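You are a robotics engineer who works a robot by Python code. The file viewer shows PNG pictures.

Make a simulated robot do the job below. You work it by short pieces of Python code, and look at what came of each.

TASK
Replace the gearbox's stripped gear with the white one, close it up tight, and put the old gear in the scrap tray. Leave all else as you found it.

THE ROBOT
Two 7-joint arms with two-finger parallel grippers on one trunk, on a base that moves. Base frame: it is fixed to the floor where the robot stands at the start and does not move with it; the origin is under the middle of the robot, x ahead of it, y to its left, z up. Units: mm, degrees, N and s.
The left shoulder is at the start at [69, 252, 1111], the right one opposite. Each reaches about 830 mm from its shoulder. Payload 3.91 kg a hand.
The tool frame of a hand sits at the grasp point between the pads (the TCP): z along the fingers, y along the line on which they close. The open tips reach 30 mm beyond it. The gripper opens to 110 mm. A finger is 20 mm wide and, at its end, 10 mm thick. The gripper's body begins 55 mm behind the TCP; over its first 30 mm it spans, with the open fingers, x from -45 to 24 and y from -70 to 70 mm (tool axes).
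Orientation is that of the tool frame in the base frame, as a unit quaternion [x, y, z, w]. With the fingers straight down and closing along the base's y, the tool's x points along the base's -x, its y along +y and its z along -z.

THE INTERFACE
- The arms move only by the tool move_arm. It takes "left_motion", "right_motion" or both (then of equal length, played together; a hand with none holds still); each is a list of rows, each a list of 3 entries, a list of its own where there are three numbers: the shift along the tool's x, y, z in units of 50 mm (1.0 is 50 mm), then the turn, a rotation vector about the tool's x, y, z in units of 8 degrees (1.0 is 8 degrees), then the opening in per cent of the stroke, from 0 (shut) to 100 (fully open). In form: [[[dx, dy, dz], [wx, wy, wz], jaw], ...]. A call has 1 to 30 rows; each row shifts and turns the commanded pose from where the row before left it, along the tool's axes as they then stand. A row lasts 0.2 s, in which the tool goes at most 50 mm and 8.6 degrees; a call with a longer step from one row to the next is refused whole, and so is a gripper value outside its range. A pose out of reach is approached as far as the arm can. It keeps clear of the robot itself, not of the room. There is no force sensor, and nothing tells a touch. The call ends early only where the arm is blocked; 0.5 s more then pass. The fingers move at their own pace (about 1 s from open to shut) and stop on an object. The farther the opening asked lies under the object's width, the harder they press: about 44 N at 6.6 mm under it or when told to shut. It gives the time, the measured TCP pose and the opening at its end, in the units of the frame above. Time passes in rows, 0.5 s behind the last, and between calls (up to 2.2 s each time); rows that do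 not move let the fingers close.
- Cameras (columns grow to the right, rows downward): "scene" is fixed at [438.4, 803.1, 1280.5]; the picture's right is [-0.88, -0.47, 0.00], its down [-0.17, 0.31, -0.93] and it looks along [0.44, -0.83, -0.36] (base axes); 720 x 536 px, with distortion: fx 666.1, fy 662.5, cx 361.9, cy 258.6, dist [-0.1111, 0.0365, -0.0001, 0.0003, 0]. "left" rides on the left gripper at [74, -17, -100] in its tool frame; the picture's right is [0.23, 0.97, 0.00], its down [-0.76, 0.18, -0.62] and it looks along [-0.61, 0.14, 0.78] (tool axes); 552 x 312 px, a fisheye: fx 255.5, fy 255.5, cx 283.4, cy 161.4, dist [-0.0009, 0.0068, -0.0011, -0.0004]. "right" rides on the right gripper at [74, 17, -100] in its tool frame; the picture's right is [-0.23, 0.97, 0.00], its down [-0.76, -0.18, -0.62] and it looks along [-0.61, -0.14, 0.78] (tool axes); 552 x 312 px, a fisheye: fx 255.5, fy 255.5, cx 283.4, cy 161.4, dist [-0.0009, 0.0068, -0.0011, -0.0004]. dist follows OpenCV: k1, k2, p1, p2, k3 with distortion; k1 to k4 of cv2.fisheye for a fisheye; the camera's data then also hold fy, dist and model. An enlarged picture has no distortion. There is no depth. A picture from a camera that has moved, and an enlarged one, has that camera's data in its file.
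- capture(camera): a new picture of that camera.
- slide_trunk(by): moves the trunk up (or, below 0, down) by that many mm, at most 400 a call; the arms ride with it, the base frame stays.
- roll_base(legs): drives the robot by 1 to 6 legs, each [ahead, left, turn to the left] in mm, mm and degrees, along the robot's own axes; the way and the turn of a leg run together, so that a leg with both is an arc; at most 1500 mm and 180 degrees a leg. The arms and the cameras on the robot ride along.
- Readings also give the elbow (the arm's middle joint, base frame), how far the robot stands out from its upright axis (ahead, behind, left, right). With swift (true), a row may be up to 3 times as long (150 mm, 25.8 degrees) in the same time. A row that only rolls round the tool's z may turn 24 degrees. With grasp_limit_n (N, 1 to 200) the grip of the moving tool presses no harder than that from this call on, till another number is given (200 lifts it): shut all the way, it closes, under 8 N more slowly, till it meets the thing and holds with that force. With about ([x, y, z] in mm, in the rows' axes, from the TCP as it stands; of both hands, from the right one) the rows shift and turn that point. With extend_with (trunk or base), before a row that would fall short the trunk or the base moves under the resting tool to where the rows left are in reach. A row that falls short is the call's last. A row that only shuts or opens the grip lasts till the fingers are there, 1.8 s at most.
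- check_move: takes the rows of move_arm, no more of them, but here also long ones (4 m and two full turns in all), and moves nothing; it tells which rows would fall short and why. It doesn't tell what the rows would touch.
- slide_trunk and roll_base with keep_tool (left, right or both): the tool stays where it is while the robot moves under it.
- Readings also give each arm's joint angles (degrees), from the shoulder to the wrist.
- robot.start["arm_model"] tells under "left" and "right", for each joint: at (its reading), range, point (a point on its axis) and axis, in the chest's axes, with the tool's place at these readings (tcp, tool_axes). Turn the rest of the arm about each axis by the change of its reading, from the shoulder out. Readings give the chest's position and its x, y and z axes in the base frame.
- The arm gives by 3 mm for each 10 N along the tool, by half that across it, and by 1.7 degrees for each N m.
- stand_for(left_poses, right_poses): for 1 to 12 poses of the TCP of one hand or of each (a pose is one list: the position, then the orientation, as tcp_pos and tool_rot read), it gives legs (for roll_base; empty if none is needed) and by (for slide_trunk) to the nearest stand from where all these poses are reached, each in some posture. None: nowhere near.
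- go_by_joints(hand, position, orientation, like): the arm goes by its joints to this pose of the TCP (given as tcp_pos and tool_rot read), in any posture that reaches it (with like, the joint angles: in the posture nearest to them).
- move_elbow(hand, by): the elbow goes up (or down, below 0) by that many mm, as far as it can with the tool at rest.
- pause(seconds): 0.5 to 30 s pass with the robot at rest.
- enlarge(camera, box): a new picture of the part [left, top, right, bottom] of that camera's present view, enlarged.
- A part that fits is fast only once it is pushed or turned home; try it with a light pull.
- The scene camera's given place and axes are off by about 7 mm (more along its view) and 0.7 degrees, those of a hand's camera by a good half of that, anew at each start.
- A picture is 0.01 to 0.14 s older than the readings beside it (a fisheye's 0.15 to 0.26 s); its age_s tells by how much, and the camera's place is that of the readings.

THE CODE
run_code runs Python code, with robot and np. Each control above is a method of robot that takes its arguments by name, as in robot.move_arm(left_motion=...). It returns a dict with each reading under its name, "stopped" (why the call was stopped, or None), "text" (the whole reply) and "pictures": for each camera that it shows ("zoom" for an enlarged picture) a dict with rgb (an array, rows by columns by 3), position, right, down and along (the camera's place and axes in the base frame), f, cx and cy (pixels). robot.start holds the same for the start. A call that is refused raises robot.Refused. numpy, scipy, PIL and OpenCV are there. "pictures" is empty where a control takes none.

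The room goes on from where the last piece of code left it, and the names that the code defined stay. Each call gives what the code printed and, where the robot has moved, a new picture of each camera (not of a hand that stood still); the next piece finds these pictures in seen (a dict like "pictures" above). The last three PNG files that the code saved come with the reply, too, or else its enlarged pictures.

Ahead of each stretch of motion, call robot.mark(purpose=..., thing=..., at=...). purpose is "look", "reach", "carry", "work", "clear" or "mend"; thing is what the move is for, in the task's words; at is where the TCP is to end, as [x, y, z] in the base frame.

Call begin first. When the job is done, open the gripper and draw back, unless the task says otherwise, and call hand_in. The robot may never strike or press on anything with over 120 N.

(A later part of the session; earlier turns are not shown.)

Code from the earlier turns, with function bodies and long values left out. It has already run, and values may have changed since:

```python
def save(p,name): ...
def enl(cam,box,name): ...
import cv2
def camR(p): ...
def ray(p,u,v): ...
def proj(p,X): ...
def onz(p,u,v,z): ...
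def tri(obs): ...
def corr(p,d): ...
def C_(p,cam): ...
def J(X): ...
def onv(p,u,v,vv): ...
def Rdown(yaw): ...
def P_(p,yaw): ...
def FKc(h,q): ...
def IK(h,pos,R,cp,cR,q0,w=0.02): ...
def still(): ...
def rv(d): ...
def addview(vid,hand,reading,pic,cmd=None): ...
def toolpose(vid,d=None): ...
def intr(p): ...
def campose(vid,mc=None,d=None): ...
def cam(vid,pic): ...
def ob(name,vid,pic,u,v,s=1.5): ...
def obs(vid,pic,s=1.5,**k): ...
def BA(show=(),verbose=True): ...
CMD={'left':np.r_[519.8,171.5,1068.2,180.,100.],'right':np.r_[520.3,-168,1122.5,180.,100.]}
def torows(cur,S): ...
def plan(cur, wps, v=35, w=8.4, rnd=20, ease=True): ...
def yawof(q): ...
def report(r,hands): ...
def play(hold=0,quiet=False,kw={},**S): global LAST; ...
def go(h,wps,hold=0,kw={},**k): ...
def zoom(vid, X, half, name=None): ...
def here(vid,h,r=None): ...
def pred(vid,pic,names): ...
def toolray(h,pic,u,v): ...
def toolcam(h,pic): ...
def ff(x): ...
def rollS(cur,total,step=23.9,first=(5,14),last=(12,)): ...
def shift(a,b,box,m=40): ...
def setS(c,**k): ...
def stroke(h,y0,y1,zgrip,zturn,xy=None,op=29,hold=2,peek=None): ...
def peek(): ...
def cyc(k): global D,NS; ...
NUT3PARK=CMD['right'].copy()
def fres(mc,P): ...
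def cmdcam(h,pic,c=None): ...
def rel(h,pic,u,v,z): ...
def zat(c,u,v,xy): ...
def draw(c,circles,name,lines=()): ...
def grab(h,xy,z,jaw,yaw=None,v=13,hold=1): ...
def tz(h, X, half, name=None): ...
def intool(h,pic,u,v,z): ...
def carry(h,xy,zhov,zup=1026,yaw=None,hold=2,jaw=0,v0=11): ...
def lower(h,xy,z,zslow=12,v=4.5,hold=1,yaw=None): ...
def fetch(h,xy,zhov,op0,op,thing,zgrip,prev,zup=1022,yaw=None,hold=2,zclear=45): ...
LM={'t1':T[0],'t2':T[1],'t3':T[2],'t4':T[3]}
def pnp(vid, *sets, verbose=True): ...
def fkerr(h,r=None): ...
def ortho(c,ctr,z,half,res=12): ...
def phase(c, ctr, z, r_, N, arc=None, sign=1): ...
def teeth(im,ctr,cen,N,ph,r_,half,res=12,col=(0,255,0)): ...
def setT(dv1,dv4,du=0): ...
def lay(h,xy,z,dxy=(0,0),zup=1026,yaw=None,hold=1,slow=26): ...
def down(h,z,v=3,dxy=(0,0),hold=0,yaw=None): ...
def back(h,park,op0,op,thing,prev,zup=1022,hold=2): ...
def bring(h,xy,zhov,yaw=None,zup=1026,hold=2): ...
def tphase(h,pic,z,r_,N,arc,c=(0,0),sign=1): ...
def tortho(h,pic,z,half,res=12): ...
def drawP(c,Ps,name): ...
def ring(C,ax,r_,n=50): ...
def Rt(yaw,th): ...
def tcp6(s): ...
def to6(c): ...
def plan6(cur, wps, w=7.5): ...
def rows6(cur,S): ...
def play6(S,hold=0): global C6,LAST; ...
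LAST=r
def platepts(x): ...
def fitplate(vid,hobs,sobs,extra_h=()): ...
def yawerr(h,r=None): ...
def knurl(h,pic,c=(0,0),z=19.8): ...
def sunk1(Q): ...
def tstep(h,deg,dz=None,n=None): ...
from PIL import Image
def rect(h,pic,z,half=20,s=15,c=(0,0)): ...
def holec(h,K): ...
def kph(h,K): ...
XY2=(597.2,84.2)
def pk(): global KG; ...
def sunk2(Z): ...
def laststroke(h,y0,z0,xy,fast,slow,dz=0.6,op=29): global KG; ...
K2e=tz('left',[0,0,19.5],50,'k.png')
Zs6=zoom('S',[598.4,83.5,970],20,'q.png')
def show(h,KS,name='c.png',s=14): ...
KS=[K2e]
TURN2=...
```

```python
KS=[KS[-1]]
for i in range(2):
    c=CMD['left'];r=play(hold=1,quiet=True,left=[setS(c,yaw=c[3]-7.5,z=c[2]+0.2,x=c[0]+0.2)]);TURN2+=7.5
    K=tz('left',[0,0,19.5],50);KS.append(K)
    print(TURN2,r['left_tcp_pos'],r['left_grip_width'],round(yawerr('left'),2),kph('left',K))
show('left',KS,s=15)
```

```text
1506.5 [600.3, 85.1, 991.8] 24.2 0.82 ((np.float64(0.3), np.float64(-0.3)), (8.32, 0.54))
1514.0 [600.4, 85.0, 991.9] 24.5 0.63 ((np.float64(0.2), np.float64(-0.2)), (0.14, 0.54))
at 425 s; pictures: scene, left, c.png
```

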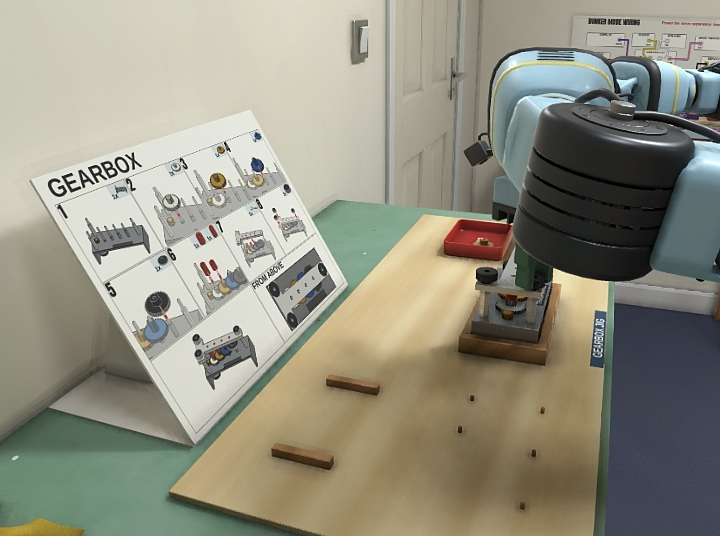

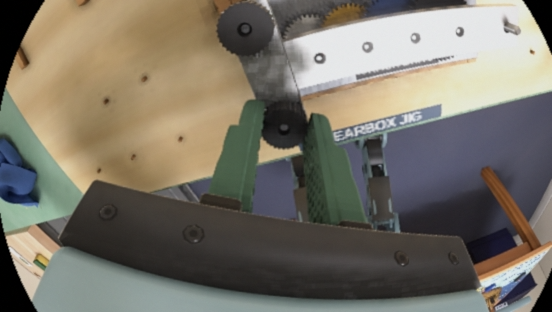

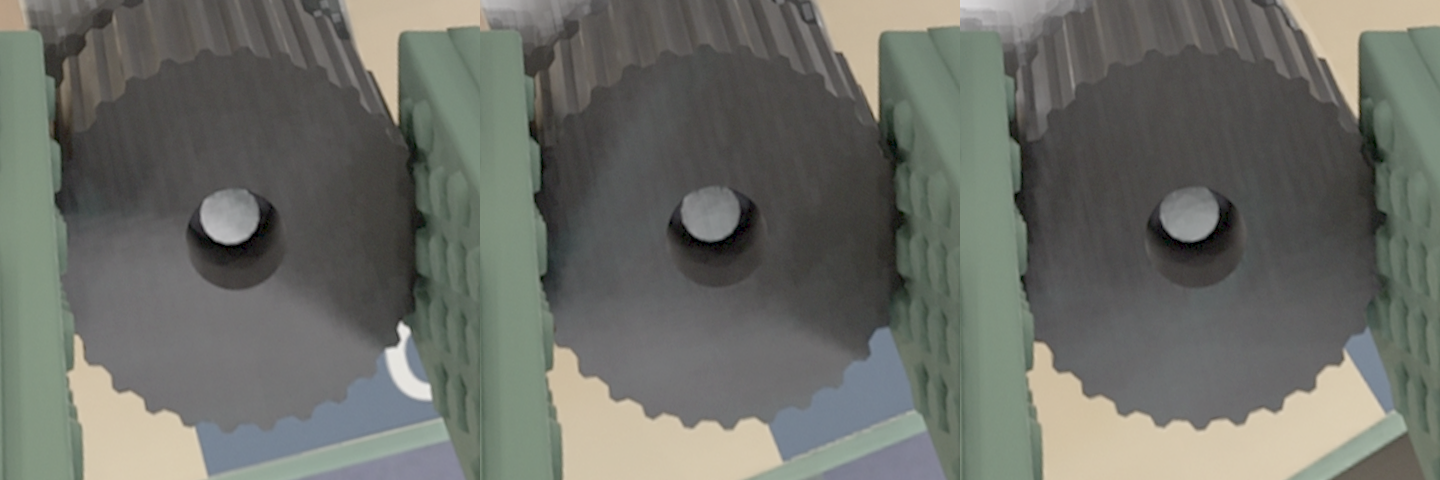

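```python
print({k:robot.start[k] for k in ('left_tcp_pos','left_tool_rot','right_tcp_pos','right_tool_rot')})
print(LAST['text'])
c=CMD['left']
for tgt in ([450,300,1040,60,34],[480,320,1030,60,34]):
    S=plan(c,[[c[0],c[1],1022,c[3]+4,34,12,12],tgt+[40]])
    print(len(S),robot.check_move(left_motion=torows(c,S))['text'][:400])
pR=robot.capture(camera='right')['pictures']['right'];save(pR,'r.png')
KR=tz('right',[0,0,61],45,'k.png');print(proj(toolcam('right',KR),[[0,0,60],[0,0,62]]))
print(NUT3PARK,LM['s3'],LM['t3'],LM['t4'],LM['pF'],LM['pE'])
```

```text
{'left_tcp_pos': [395.5, 172.1, 1068.2], 'left_tool_rot': [-0.001, 1.0, 0.0, 0.0], 'right_tcp_pos': [397.0, -167.8, 1122.5], 'right_tool_rot': [0.001, 1.0, 0.0, -0.001]}
t: 424.5
left_tcp_pos: [600.4, 85.0, 991.9]
left_tool_rot: [0.977, -0.211, 0.0, 0.0]
left_grip_width: 24.5
left_joint angles: [127.8, 26.8, -89.3, 102.8, 98.9, -92.9, -128.1]
left_elbow: [498.1, 374.2, 1163.5]
right_tcp_pos: [617.0, -273.8, 948.0]
right_tool_rot: [-0.086, 0.996, 0.001, -0.003]
right_grip_width: 37.3
right_joint angles: [124.2, 53.8, -92.7, 107.3, -86.2, 90.8, -136.5]
right_elbow: [411.2, -505.5, 1132.4]
left joints allow a turn about the tool's z of: [40.0, -320.0]
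trunk travel left (down, up): [-375.0, 139.0]
robot x, y, heading: [123.8, -3.2, -0.2]
stands out: [575.0, 299.0, 434.0, 571.0]
chest position: [174.0, -0.3, 1122.6]
chest axes: [[0.8758, 0.0, -0.4826], [0.0, 1.0, 0.0], [0.4826, 0.0, 0.8758]]
13 every row is in reach
13 every row is in reach
[[275.93 292.65]
 [275.69 285.33]]
[ 617.3 -274.4  904.   190.     0. ] [647.56 -63.03 967.4 ] [637.74   6.38 954.95] [641.94 -23.32 954.95] [ 616.99 -274.31  873.58] [615.32 274.99 873.51]
at 425 s; pictures: scene, r.png, k.png
```

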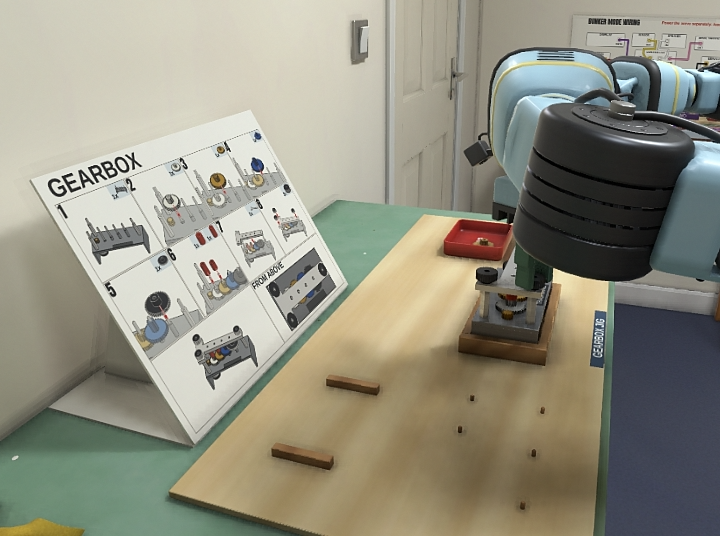

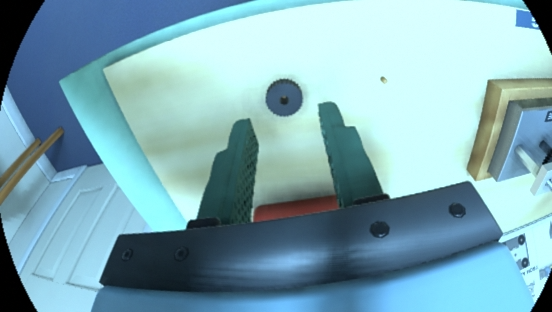

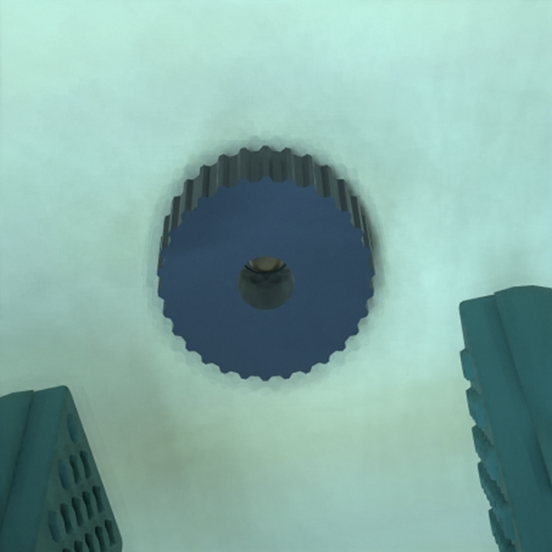

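```python
robot.mark(purpose="clear",thing="thumb nut 2",at=[470,300,1045])
c=CMD['left'].copy()
play(quiet=True,left=[setS(c,jaw=34)])
robot.mark(purpose="reach",thing="thumb nut 3",at=[617.3,-275,904])
SL=plan(CMD['left'],[[c[0],c[1],1024,c[3]+6,34,12,14],[470,300,1045,70,34,35]])
SR=plan(CMD['right'],[[617.4,-275.0,903.7,190,34]],v=6)
SR=[CMD['right'].copy()]*(len(SL)-len(SR))+SR
r=play(left=SL,right=SR)
KR=tz('right',[0,0,19.5],50,'k.png');print(holec('right',KR))
Z3=zoom('S',[617,-274.4,884],25,'q.png')
```

```text
left t 429.0 cmd [ 470.  300. 1045.   70.   34.] err [0.1 1.  1.6] rot [-0.19 -0.13  0.21] w 36.9 q [142.6, 71.5, -89.4, 133.5, 111.6, -101.1, -45.8] 
right t 429.0 cmd [ 617.4 -275.   903.7  190.    34. ] err [-0.8 -0.3  1. ] rot [ 0.08  0.35 -0.13] w 37.3 q [120.0, 54.2, -94.2, 107.6, -90.1, 86.8, -136.6] 
(np.float64(-0.4), np.float64(0.5))
at 429 s; pictures: scene, right, left, k.png, q.png
```

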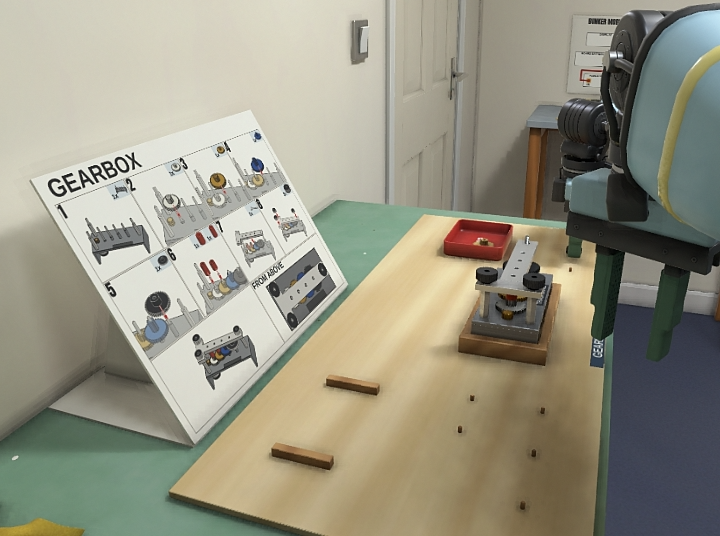

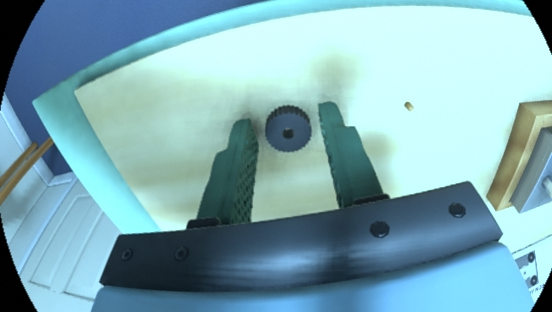

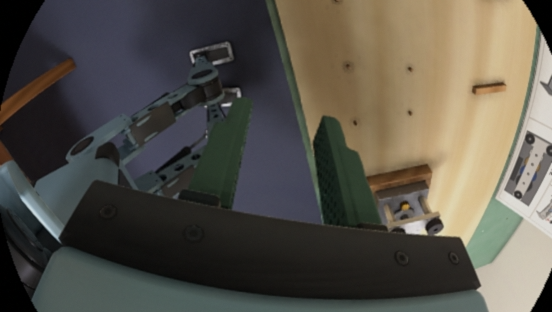

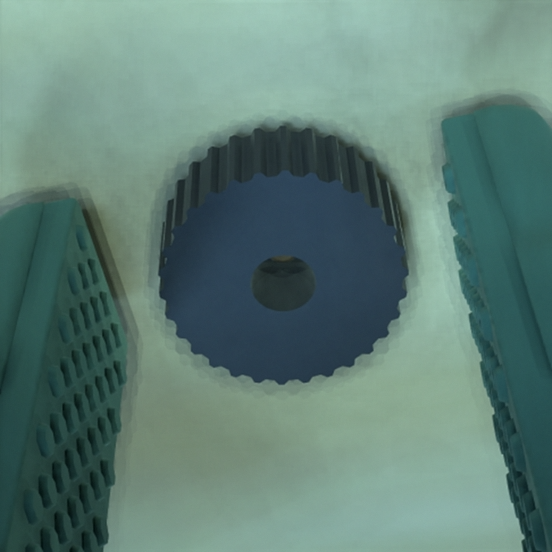

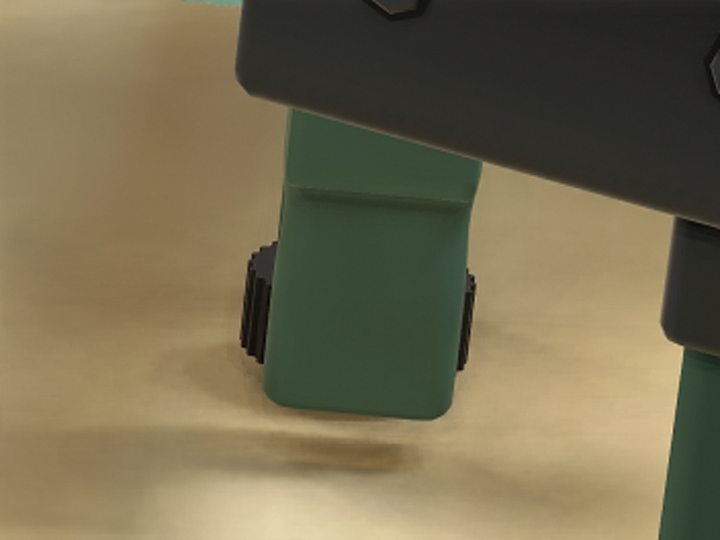

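```python
c=CMD['right'].copy()
c2=setS(c,x=c[0]+0.35,y=c[1]+0.5,jaw=0)
r=play(right=[c2],hold=1)
KR=tz('right',[0,0,19.5],50);print(kph('right',KR))
assert 22.5<r['right_grip_width']<26
robot.mark(purpose="carry",thing="thumb nut 3",at=[647.7,-63.5,994])
c=CMD['right'].copy();XY3=(647.6,-63.9)
S=plan(c,[[c[0],c[1],c[2]+10,c[3],0,6,2],[c[0]+4,c[1]+25,1024,c[3]+12,0,28,45],[XY3[0],XY3[1],1024,224,0,32,10],[XY3[0],XY3[1],1009.3,224,0,10,2],[XY3[0],XY3[1],1002.3,224,0,4]])
print(len(S),robot.check_move(right_motion=torows(c,S))['text'][:300])
r=play(right=S,hold=2)
print([l for l in r['text'].split('\n') if 'allow' in l])
p=here('R15','right')
K3b=tz('right',[0,0,19.5],50,'k.png');print(kph('right',K3b))
Zt=zoom('S',[647.6,-63.3,970],20,'q.png')
print(proj(cam('S',Zt),[LM['s3'],LM['s3']-[0,0,11.1],LM['s3']+[0,0,15.5]]))
```

```text
right t 429.7 cmd [ 617.75 -274.5   903.7   190.      0.  ] err [-0.95 -1.6   0.6 ] rot [ 0.08  0.35 -0.13] w 24.3 q [120.0, 54.0, -94.2, 107.4, -90.1, 86.8, -136.6] 
((np.float64(-0.1), np.float64(0.0)), (1.73, 0.5))
15 every row is in reach
right t 433.2 cmd [ 647.6  -63.9 1002.3  224.     0. ] err [ 0.  -0.8  0.5] rot [-0.09  0.21 -0.21] w 24.3 q [127.4, 20.1, -87.7, 88.7, -82.0, 95.6, -154.8] 
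["right joints allow a turn about the tool's z of: [350.0, -10.0]"]
((np.float64(-0.1), np.float64(0.0)), (2.01, 0.5))
[[357.98 293.79]
 [348.3  404.68]
 [371.63 137.29]]
at 433 s; pictures: scene, right, k.png, q.png
```

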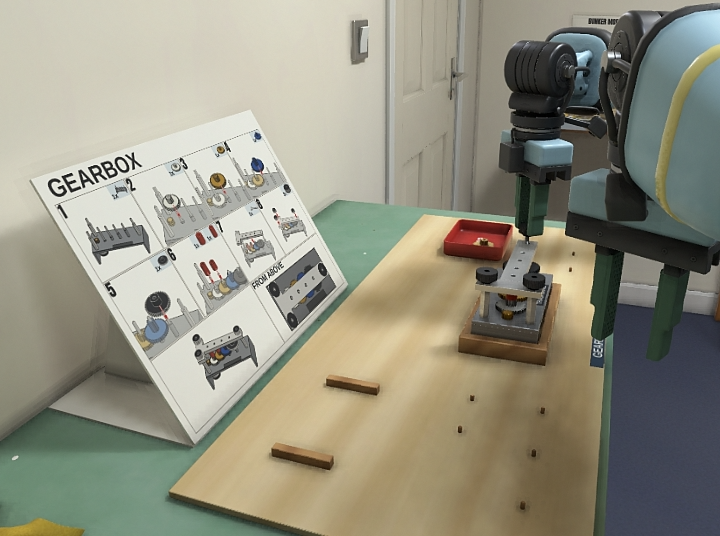

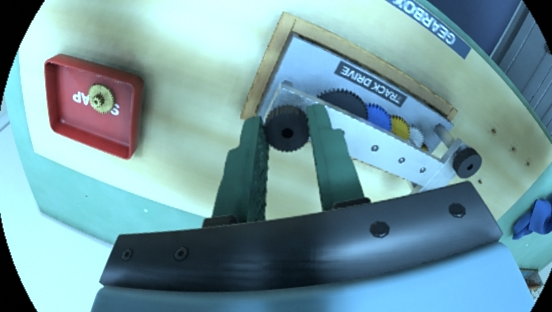

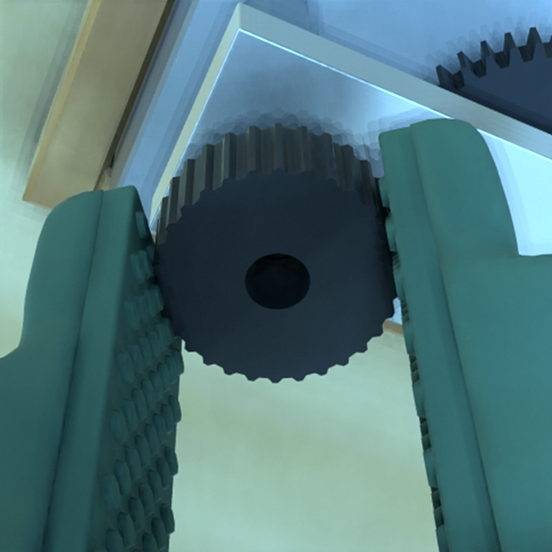

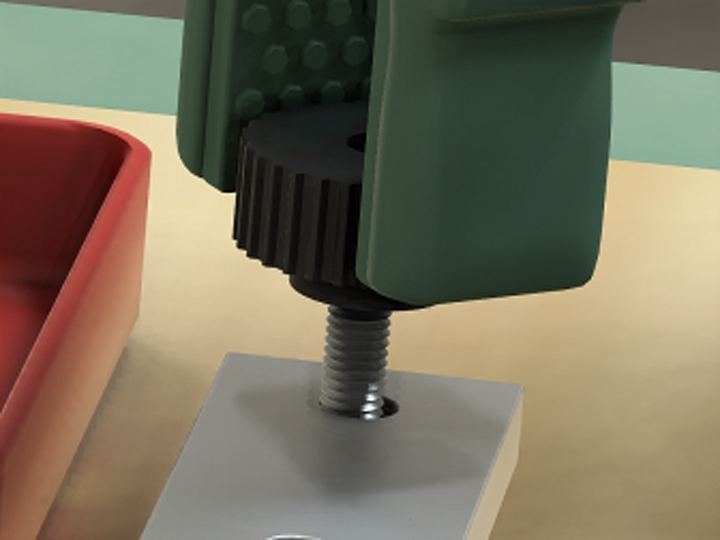

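```python
Eb=enl('right',[330,110,440,190],'e.png')
print({n:np.round(proj(cam('R15',Eb),LM[n]),1).tolist() for n in ('t1','t2','t3','t4')})
Ec=enl('right',[245,70,345,170],'e2.png')
print(Eb['rgb'].shape)
```

```text
{'t1': [437.2, 359.1], 't2': [324.6, 315.9], 't3': [194.4, 266.1], 't4': [43.4, 208.2]}
(552, 552, 3)
at 433 s; pictures: e.png, e2.png
```

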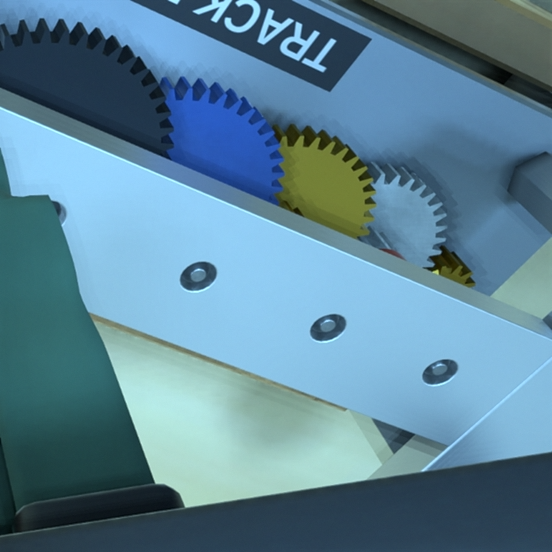

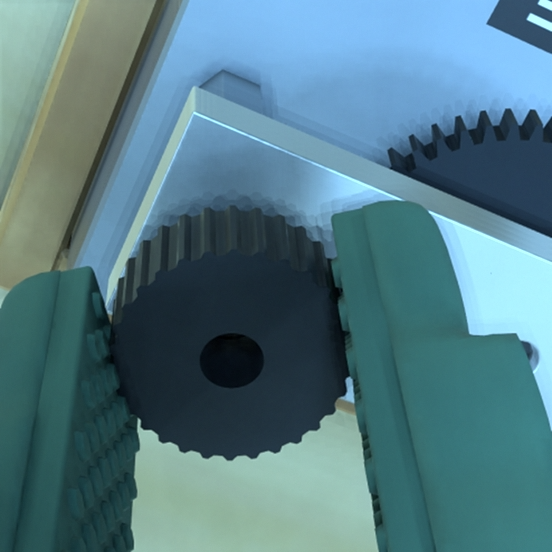

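```python
e=pnp('R15',(Eb,{'t1':(439.3,369.5),'t2':(327.3,325.5),'t3':(197.8,275)}))
p,R=toolpose('R15')
for z in (19.8,20.4):
    n=intool('right',K3b,277.7,281.3,z);print(z,n,p+R@n,p+R@n-LM['s3'])
X,res=tri([(cam('S',Zt),384-3,141),(cam('R15',K3b),277.7,281.3)]);print(X,res,X-LM['s3'])
# plate corners as a cross-check
print(onz(cam('R15',K3b),239,29,956.3),onz(cam('S',Zt),522-3,386,956.3),onz(cam('S',Zt),226-3,353,956.3))
```

```text
R15 tool [ 646.28  -64.25 1002.09] minus cmd [-1.32 -0.35 -0.21] sd [0.23 0.4  0.43] res [ 0.47 -1.48 -0.1  -0.5  -0.77  0.25]
19.8 [-0.07  0.16 19.8 ] [646.16 -64.13 982.29] [-1.4  -1.1  14.89]
20.4 [-0.45  0.09 20.4 ] [646.47 -63.92 981.69] [-1.08 -0.9  14.29]
[646.6  -64.02 982.18] [0.33, 0.33] [-0.96 -0.99 14.78]
[633.99 -76.11 956.3 ] [634.57 -75.35 956.3 ] [662.06 -71.82 956.3 ]
at 433 s; pictures: none, as the robot has not moved
```

```python
c=CMD['right'].copy()
c1=setS(c,x=c[0]+0.9,y=c[1]+0.8)
r=play(right=[setS(c1,z=1002.2),setS(c1,z=1001.2),setS(c1,z=999.8)])
Zt2=zoom('S',[647.6,-63.3,970],20,'q.png')
K3c=tz('right',[0,0,19.5],50,'k.png');print(kph('right',K3c))
print('nut',shift(Zt,Zt2,(238,110,355,260),60),'plate',shift(Zt,Zt2,(180,380,540,520)))
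```

```text
right t 434.2 cmd [648.5 -63.1 999.8 224.    0. ] err [-1.3 -0.3  0.7] rot [-0.09  0.21 -0.21] w 24.3 q [127.4, 19.9, -88.8, 88.3, -81.8, 94.5, -155.1] 
((np.float64(-0.1), np.float64(0.0)), (2.01, 0.5))
nut (array([-17.55,  19.82], dtype=float32), 0.98) plate (array([-0.02, -0.02], dtype=float32), 0.98)
at 434 s; pictures: scene, q.png, k.png
```

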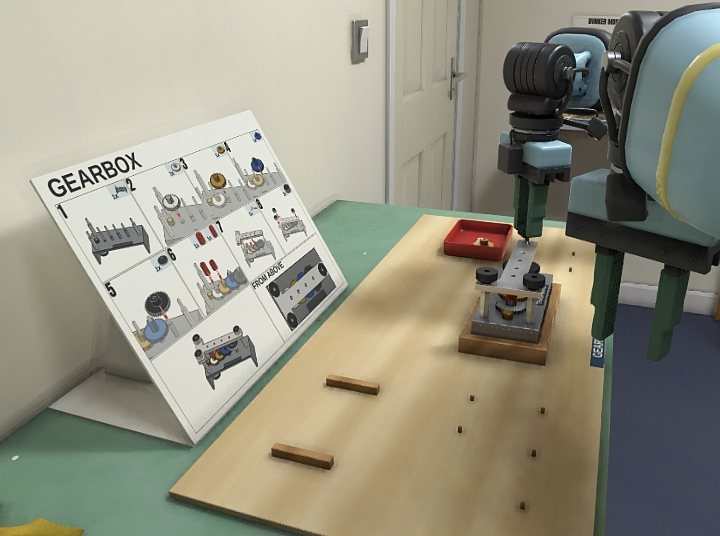

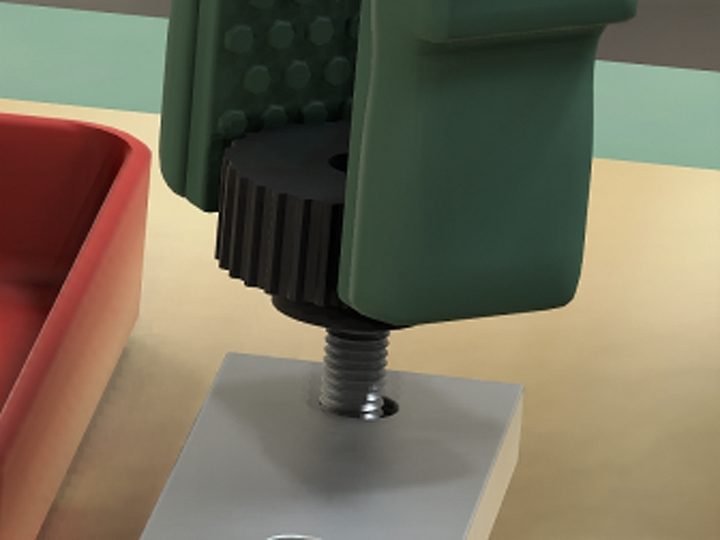

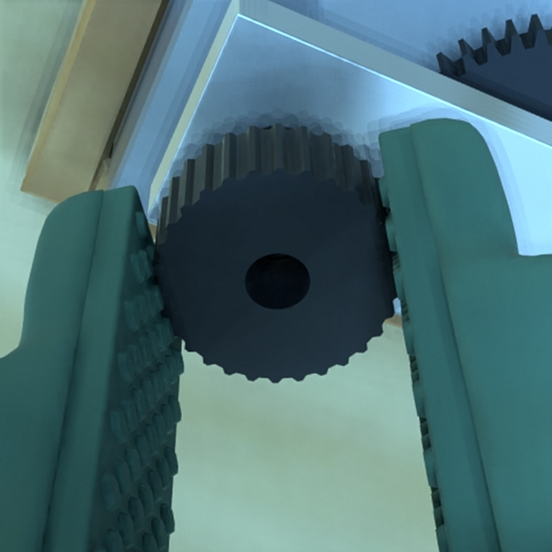

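```python
c=CMD['right'].copy()
c1=setS(c,x=c[0]-0.4)
r=play(right=[setS(c1,z=999.0),setS(c1,z=997),setS(c1,z=995),setS(c1,z=993.5)])
Zt3=zoom('S',[647.6,-63.3,970],20,'q.png')
K3d=tz('right',[0,0,19.5],50,'k.png');print(kph('right',K3d))
s=shift(Zt,Zt3,(238,110,355,260),110);print('nut',s,'top z',982.2-(s[0][1]-2.5)/10.1,'plate',shift(Zt,Zt3,(140,420,540,530)))
```

```text
right t 435.3 cmd [648.1 -63.1 993.5 224.    0. ] err [-0.2 -1.   0.6] rot [-0.09  0.21 -0.21] w 24.3 q [126.9, 20.0, -89.1, 88.6, -82.3, 94.1, -155.0] 
((np.float64(-0.1), np.float64(0.0)), (2.04, 0.5))
nut (array([-23.91,  79.74], dtype=float32), 0.97) top z 974.5521 plate (array([-9.23, -0.98], dtype=float32), 0.89)
at 435 s; pictures: scene, right, q.png, k.png
```

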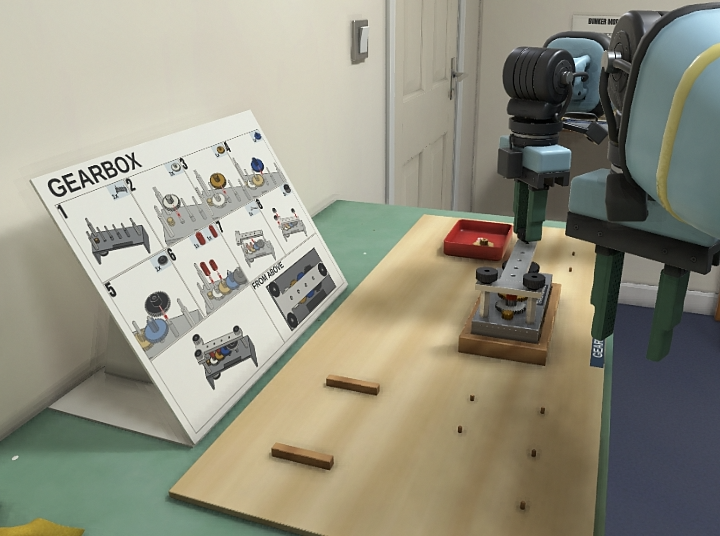

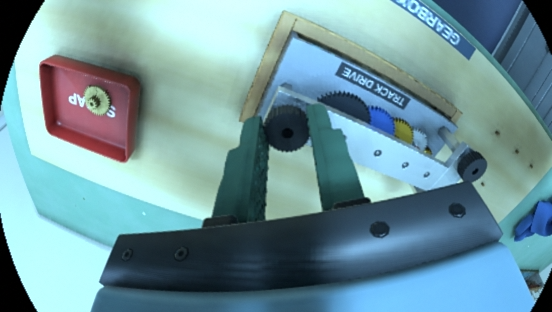

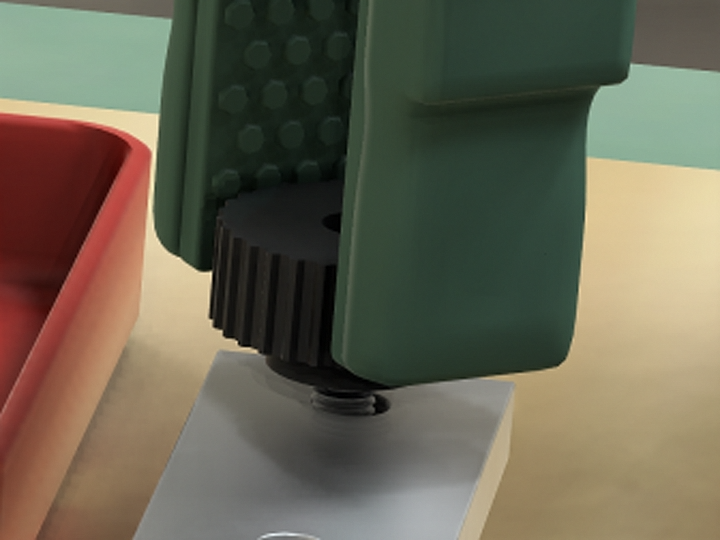

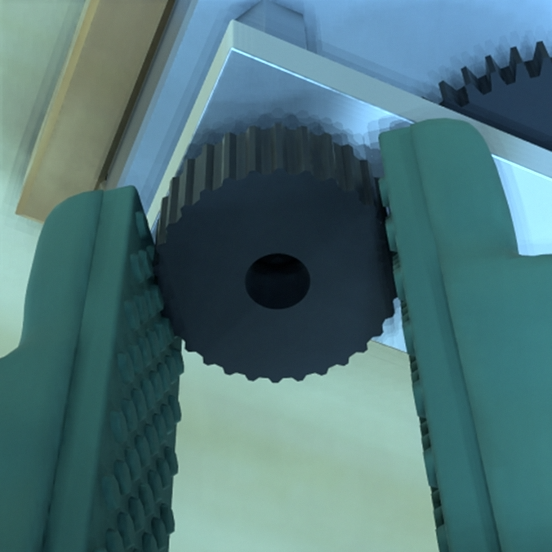

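```python
robot.mark(purpose="work",thing="thumb nut 3: screw on",at=[647.7,-63.3,993])
c=CMD['right'].copy()
S=rollS(c,-312)
for i,s in enumerate(S): s[2]=c[2]-0.7-0.7*(i+1)/len(S);s[0]=c[0]-0.4*min(1,(i+1)/3)
print(robot.check_move(right_motion=torows(c,S))['text'][:200])
r=play(right=S,hold=1);TURN3=312
Zt4=zoom('S',[647.6,-63.3,970],20,'q.png')
K3e=tz('right',[0,0,19.5],50,'k.png');print(kph('right',K3e))
print('plate',shift(Zt3,Zt4,(140,420,540,530)))
```

```text
every row is in reach
right t 438.7 cmd [647.7 -63.1 992.1 -88.    0. ] err [0.  0.4 2.1] rot [ 0.08 -0.08 -0.38] w 24.3 q [143.7, 17.6, -110.9, 89.0, -66.0, 78.4, 153.0] 
((np.float64(-0.1), np.float64(0.0)), (2.13, 0.48))
plate (array([ 4.83, 10.  ]), 0.79)
at 439 s; pictures: scene, right, q.png, k.png
```

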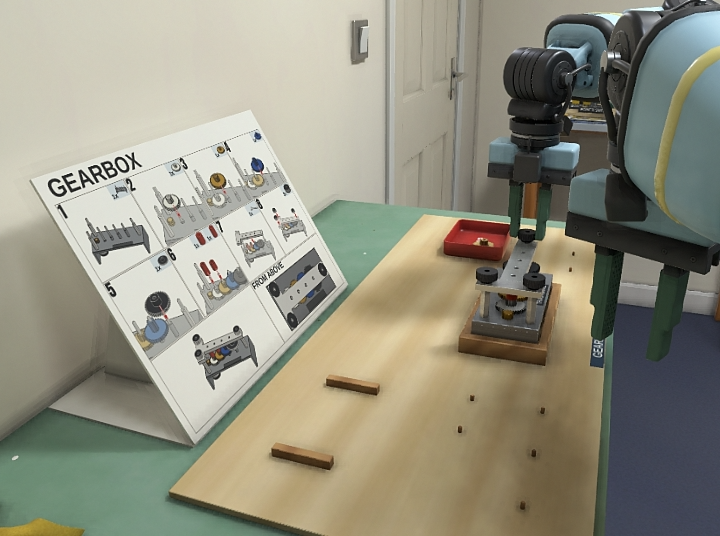

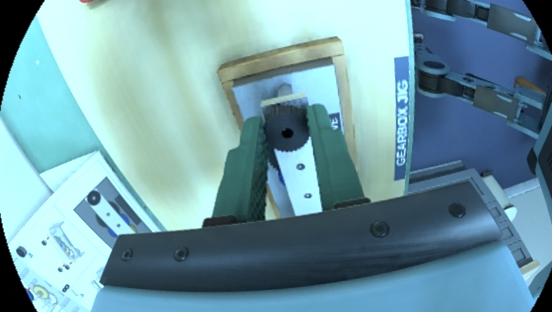

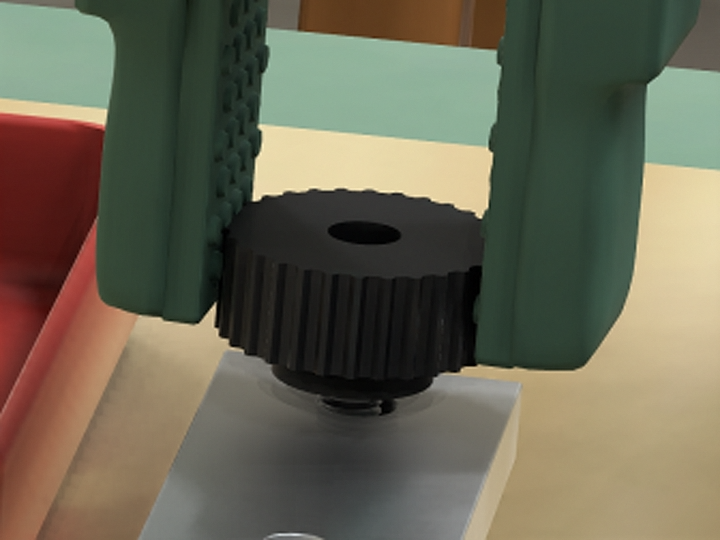

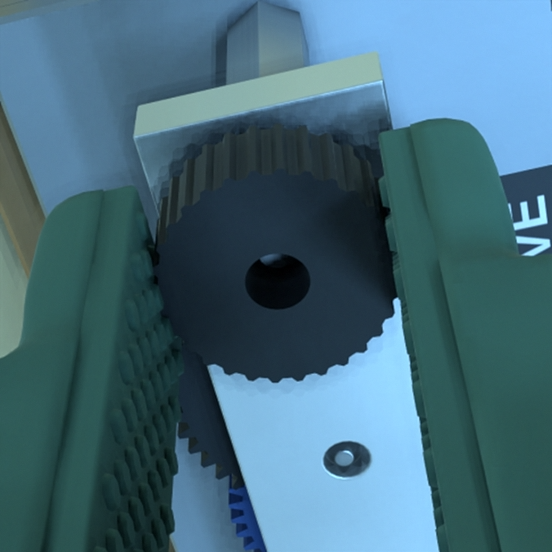

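```python
XY3=(647.8,-63.2)
def sunk3(Z):
    a=shift(Zt4,Z,(318,215,412,252),60);b=shift(Zt4,Z,(240,522,345,540),14);return round(float(a[0][1]-b[0][1])/10.1+0.867,2),a,b
z0=992.6
r=stroke('right',224,-88,z0,z0-0.6,xy=XY3,hold=1);TURN3+=312
Zt5=zoom('S',[647.6,-63.3,970],20,'q.png')
K3e=tz('right',[0,0,19.5],50,'k.png');print(kph('right',K3e))
print(TURN3,sunk3(Zt5))
```

```text
right t 446.5 cmd [647.8 -63.2 992.  -88.    0. ] err [0.1 0.8 1.7] rot [-0.    0.16 -0.22] w 24.5 q [143.2, 17.5, -110.9, 88.8, -66.1, 78.4, 152.8] 
((np.float64(0.6), np.float64(0.1)), (1.97, 0.52))
624 (1.69, (array([-2.4 ,  8.29], dtype=float32), 0.99), (array([-0.92,  0.  ]), 0.96))
at 447 s; pictures: scene, q.png, k.png
```

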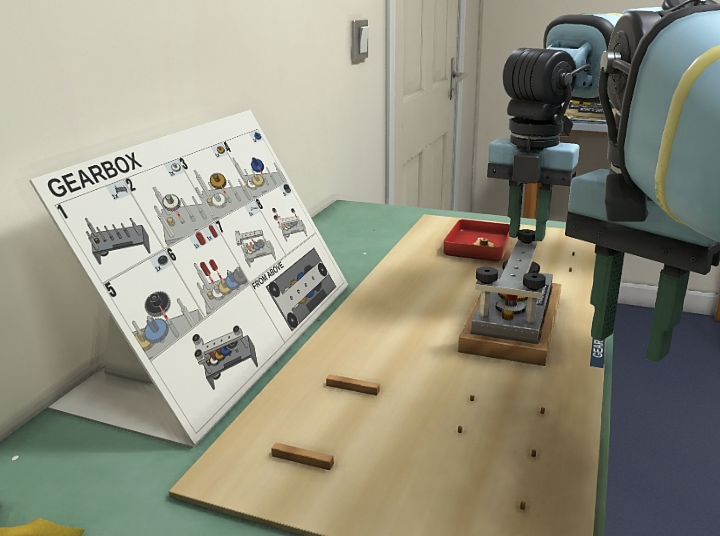

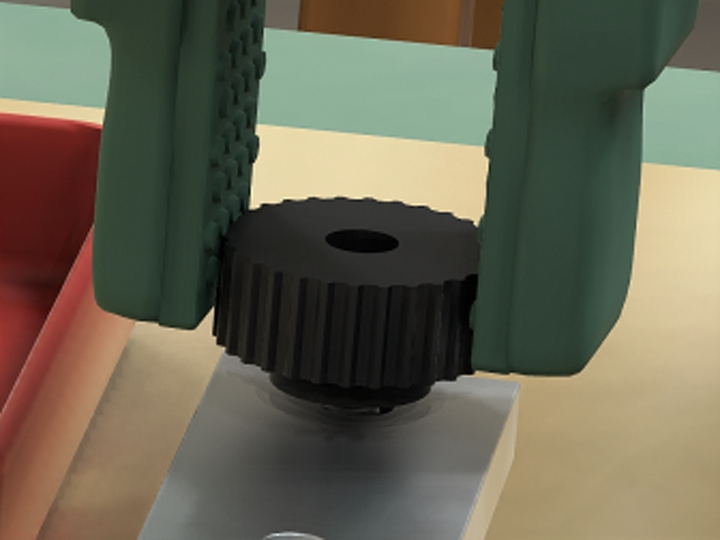

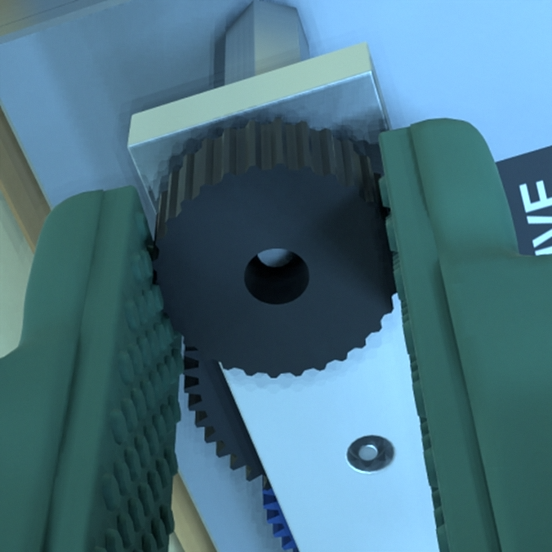

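```python
Kx=tz('right',[0,0,19.5],50)
for k in (2,3):
    z0=992.2-0.867*(k-1)
    r=stroke('right',224,-88,z0,z0-0.6,xy=XY3,hold=0 if k==2 else 1);TURN3+=312
    Zt5=zoom('S',[647.6,-63.3,970],20,'q.png')
    print(TURN3,sunk3(Zt5),yawerr('right'))
K3e=tz('right',[0,0,19.5],50);print(kph('right',K3e))
Image.fromarray(np.hstack([Kx['rgb'],K3e['rgb']]).astype(np.uint8)).save('c.png')
```

```text
right t 454.3 cmd [647.8  -63.2  990.73 -88.     0.  ] err [-0.5   0.8   0.27] rot [-0.08  0.08 -0.46] w 24.5 q [142.2, 17.8, -110.3, 89.1, -67.2, 78.5, 153.3] 
936 (2.6, (array([-5.94, 16.39], dtype=float32), 0.98), (array([-2.73, -1.12], dtype=float32), 0.91)) -0.4614070662032258
right t 462.0 cmd [647.8  -63.2  989.87 -88.     0.  ] err [-0.1   0.2   1.43] rot [ 0.    0.   -0.22] w 24.5 q [141.4, 18.0, -109.0, 89.0, -68.2, 79.5, 153.5] 
1248 (3.45, (array([-6.22, 25.2 ], dtype=float32), 0.99), (array([-2.2 , -0.92], dtype=float32), 0.92)) -0.21724829924852923
((np.float64(-0.6), np.float64(-0.1)), (2.52, 0.47))
at 462 s; pictures: scene, q.png, c.png
```

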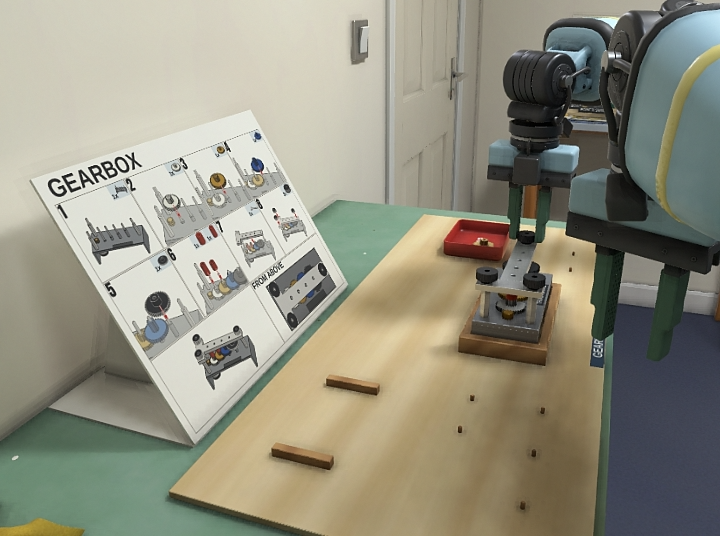

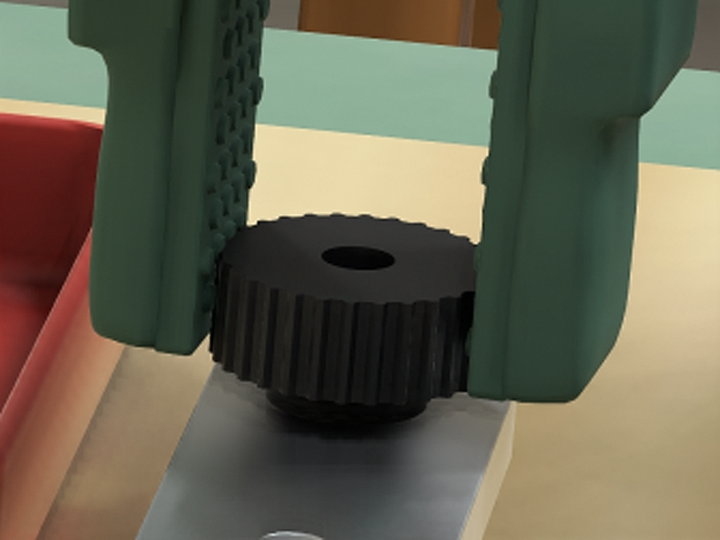

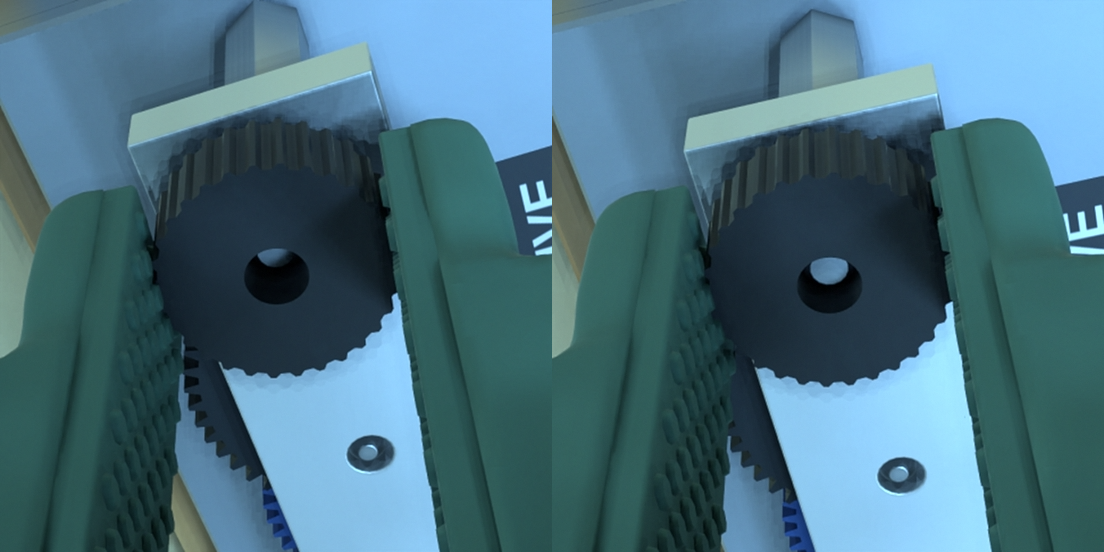

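```python
Kx=tz('right',[0,0,19.5],50,'kx.png')
robot.mark(purpose="work",thing="thumb nut 3: tighten",at=[647.7,-63.3,990])
r=laststroke('right',224,989.4,(647.7,-63.2),208,48,dz=0.3);TURN3+=256
K3f=tz('right',[0,0,19.5],50,'k.png');print('grip',kph('right',KG),'now',kph('right',K3f),'yawerr',yawerr('right'))
Zt6=zoom('S',[647.6,-63.3,970],20,'q.png')
print(TURN3,sunk3(Zt6))
```

```text
right t 470.2 cmd [647.7 -63.2 989.1 -32.    0. ] err [1.8 0.2 1.7] rot [0.28 0.16 0.68] w 24.1 q [137.6, 19.2, -103.5, 89.0, -72.1, 83.3, 98.2] 
grip ((np.float64(-0.8), np.float64(0.1)), (3.42, 0.52)) now ((np.float64(-0.1), np.float64(0.0)), (10.42, 0.56)) yawerr 0.6757855077333281
1504 (4.03, (array([ 2.77, 31.94], dtype=float32), 0.82), (array([1.01, 0.  ]), 0.79))
at 470 s; pictures: scene, right, kx.png, k.png, q.png
```

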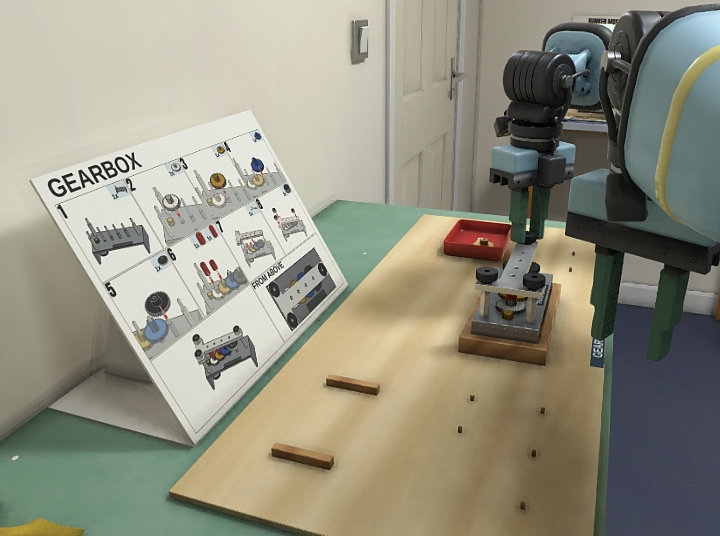

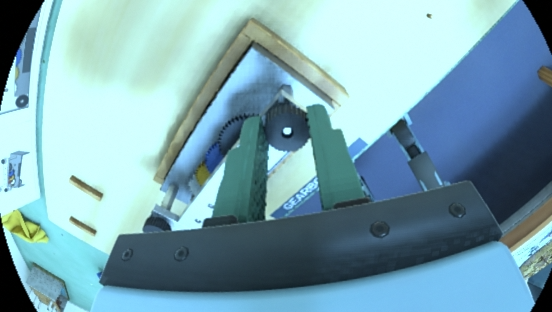

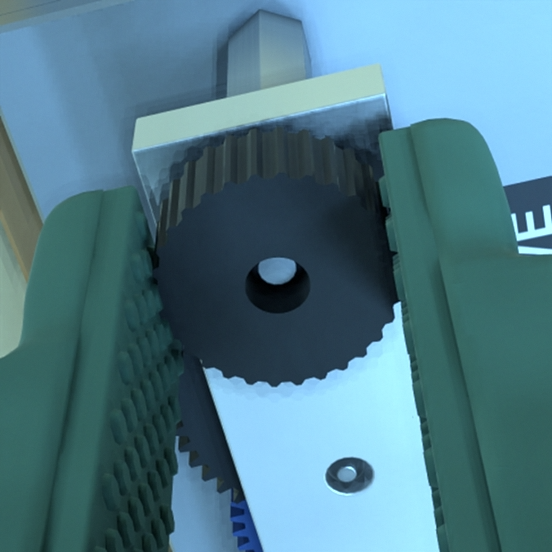

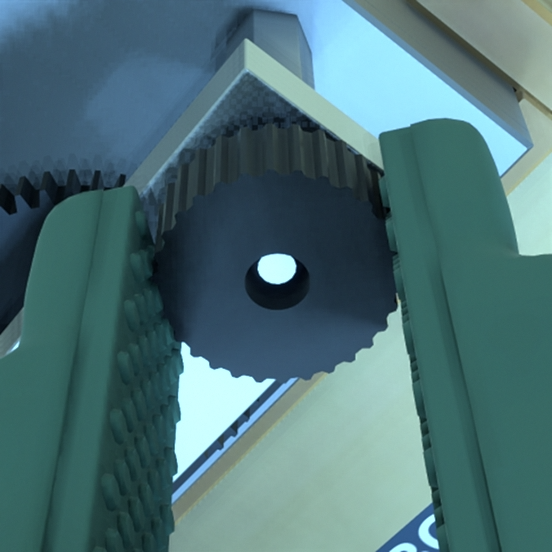

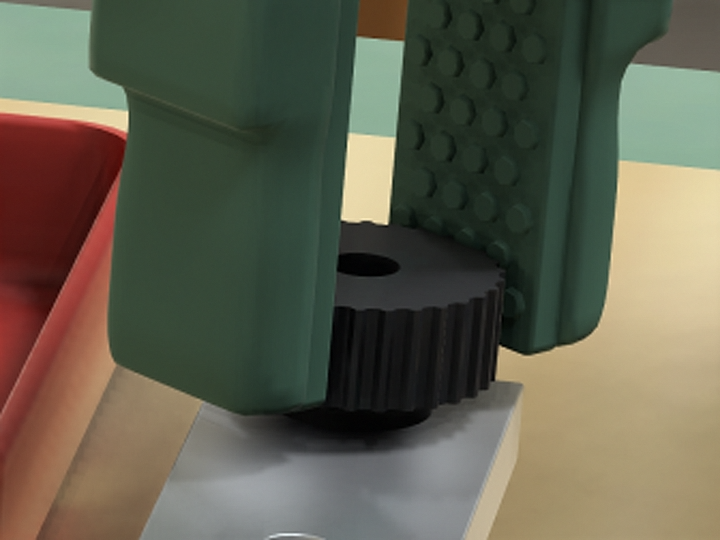

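```python
KS=[K3f];ZS=[Zt6]
for i in range(2):
    c=CMD['right'];r=play(hold=1,quiet=True,right=[setS(c,yaw=c[3]-7.5,z=c[2]+0.2)]);TURN3+=7.5
    K=tz('right',[0,0,19.5],50);KS.append(K);Z=zoom('S',[647.6,-63.3,970],20);ZS.append(Z)
    print(TURN3,r['right_tcp_pos'],r['right_grip_width'],round(yawerr('right'),2),kph('right',K),'knurl',shift(ZS[-2],Z,(345,325,440,395),12),'hole',shift(ZS[-2],Z,(345,248,405,282),12))
show('right',KS,s=15)
ims=[np.clip((np.asarray(Z['rgb'])[200:450,250:530]/255.)**0.5*255,0,255).astype(np.uint8) for Z in ZS]
Image.fromarray(cv2.resize(np.hstack(ims),None,fx=1.6,fy=1.6)).save('d.png')
```

```text
1511.5 [649.2, -62.9, 990.8] 24.1 0.82 ((np.float64(-0.1), np.float64(-0.1)), (3.63, 0.49)) knurl (array([  1.86, -12.  ]), 0.91) hole (array([1.02, 0.21], dtype=float32), 0.99)
1519.0 [649.6, -63.4, 990.8] 24.2 0.69 ((np.float64(-0.5), np.float64(0.0)), (10.34, 0.41)) knurl (array([-0.02, -4.76], dtype=float32), 0.92) hole (array([0.13, 0.  ], dtype=float32), 1.0)
at 471 s; pictures: scene, right, c.png, d.png
```

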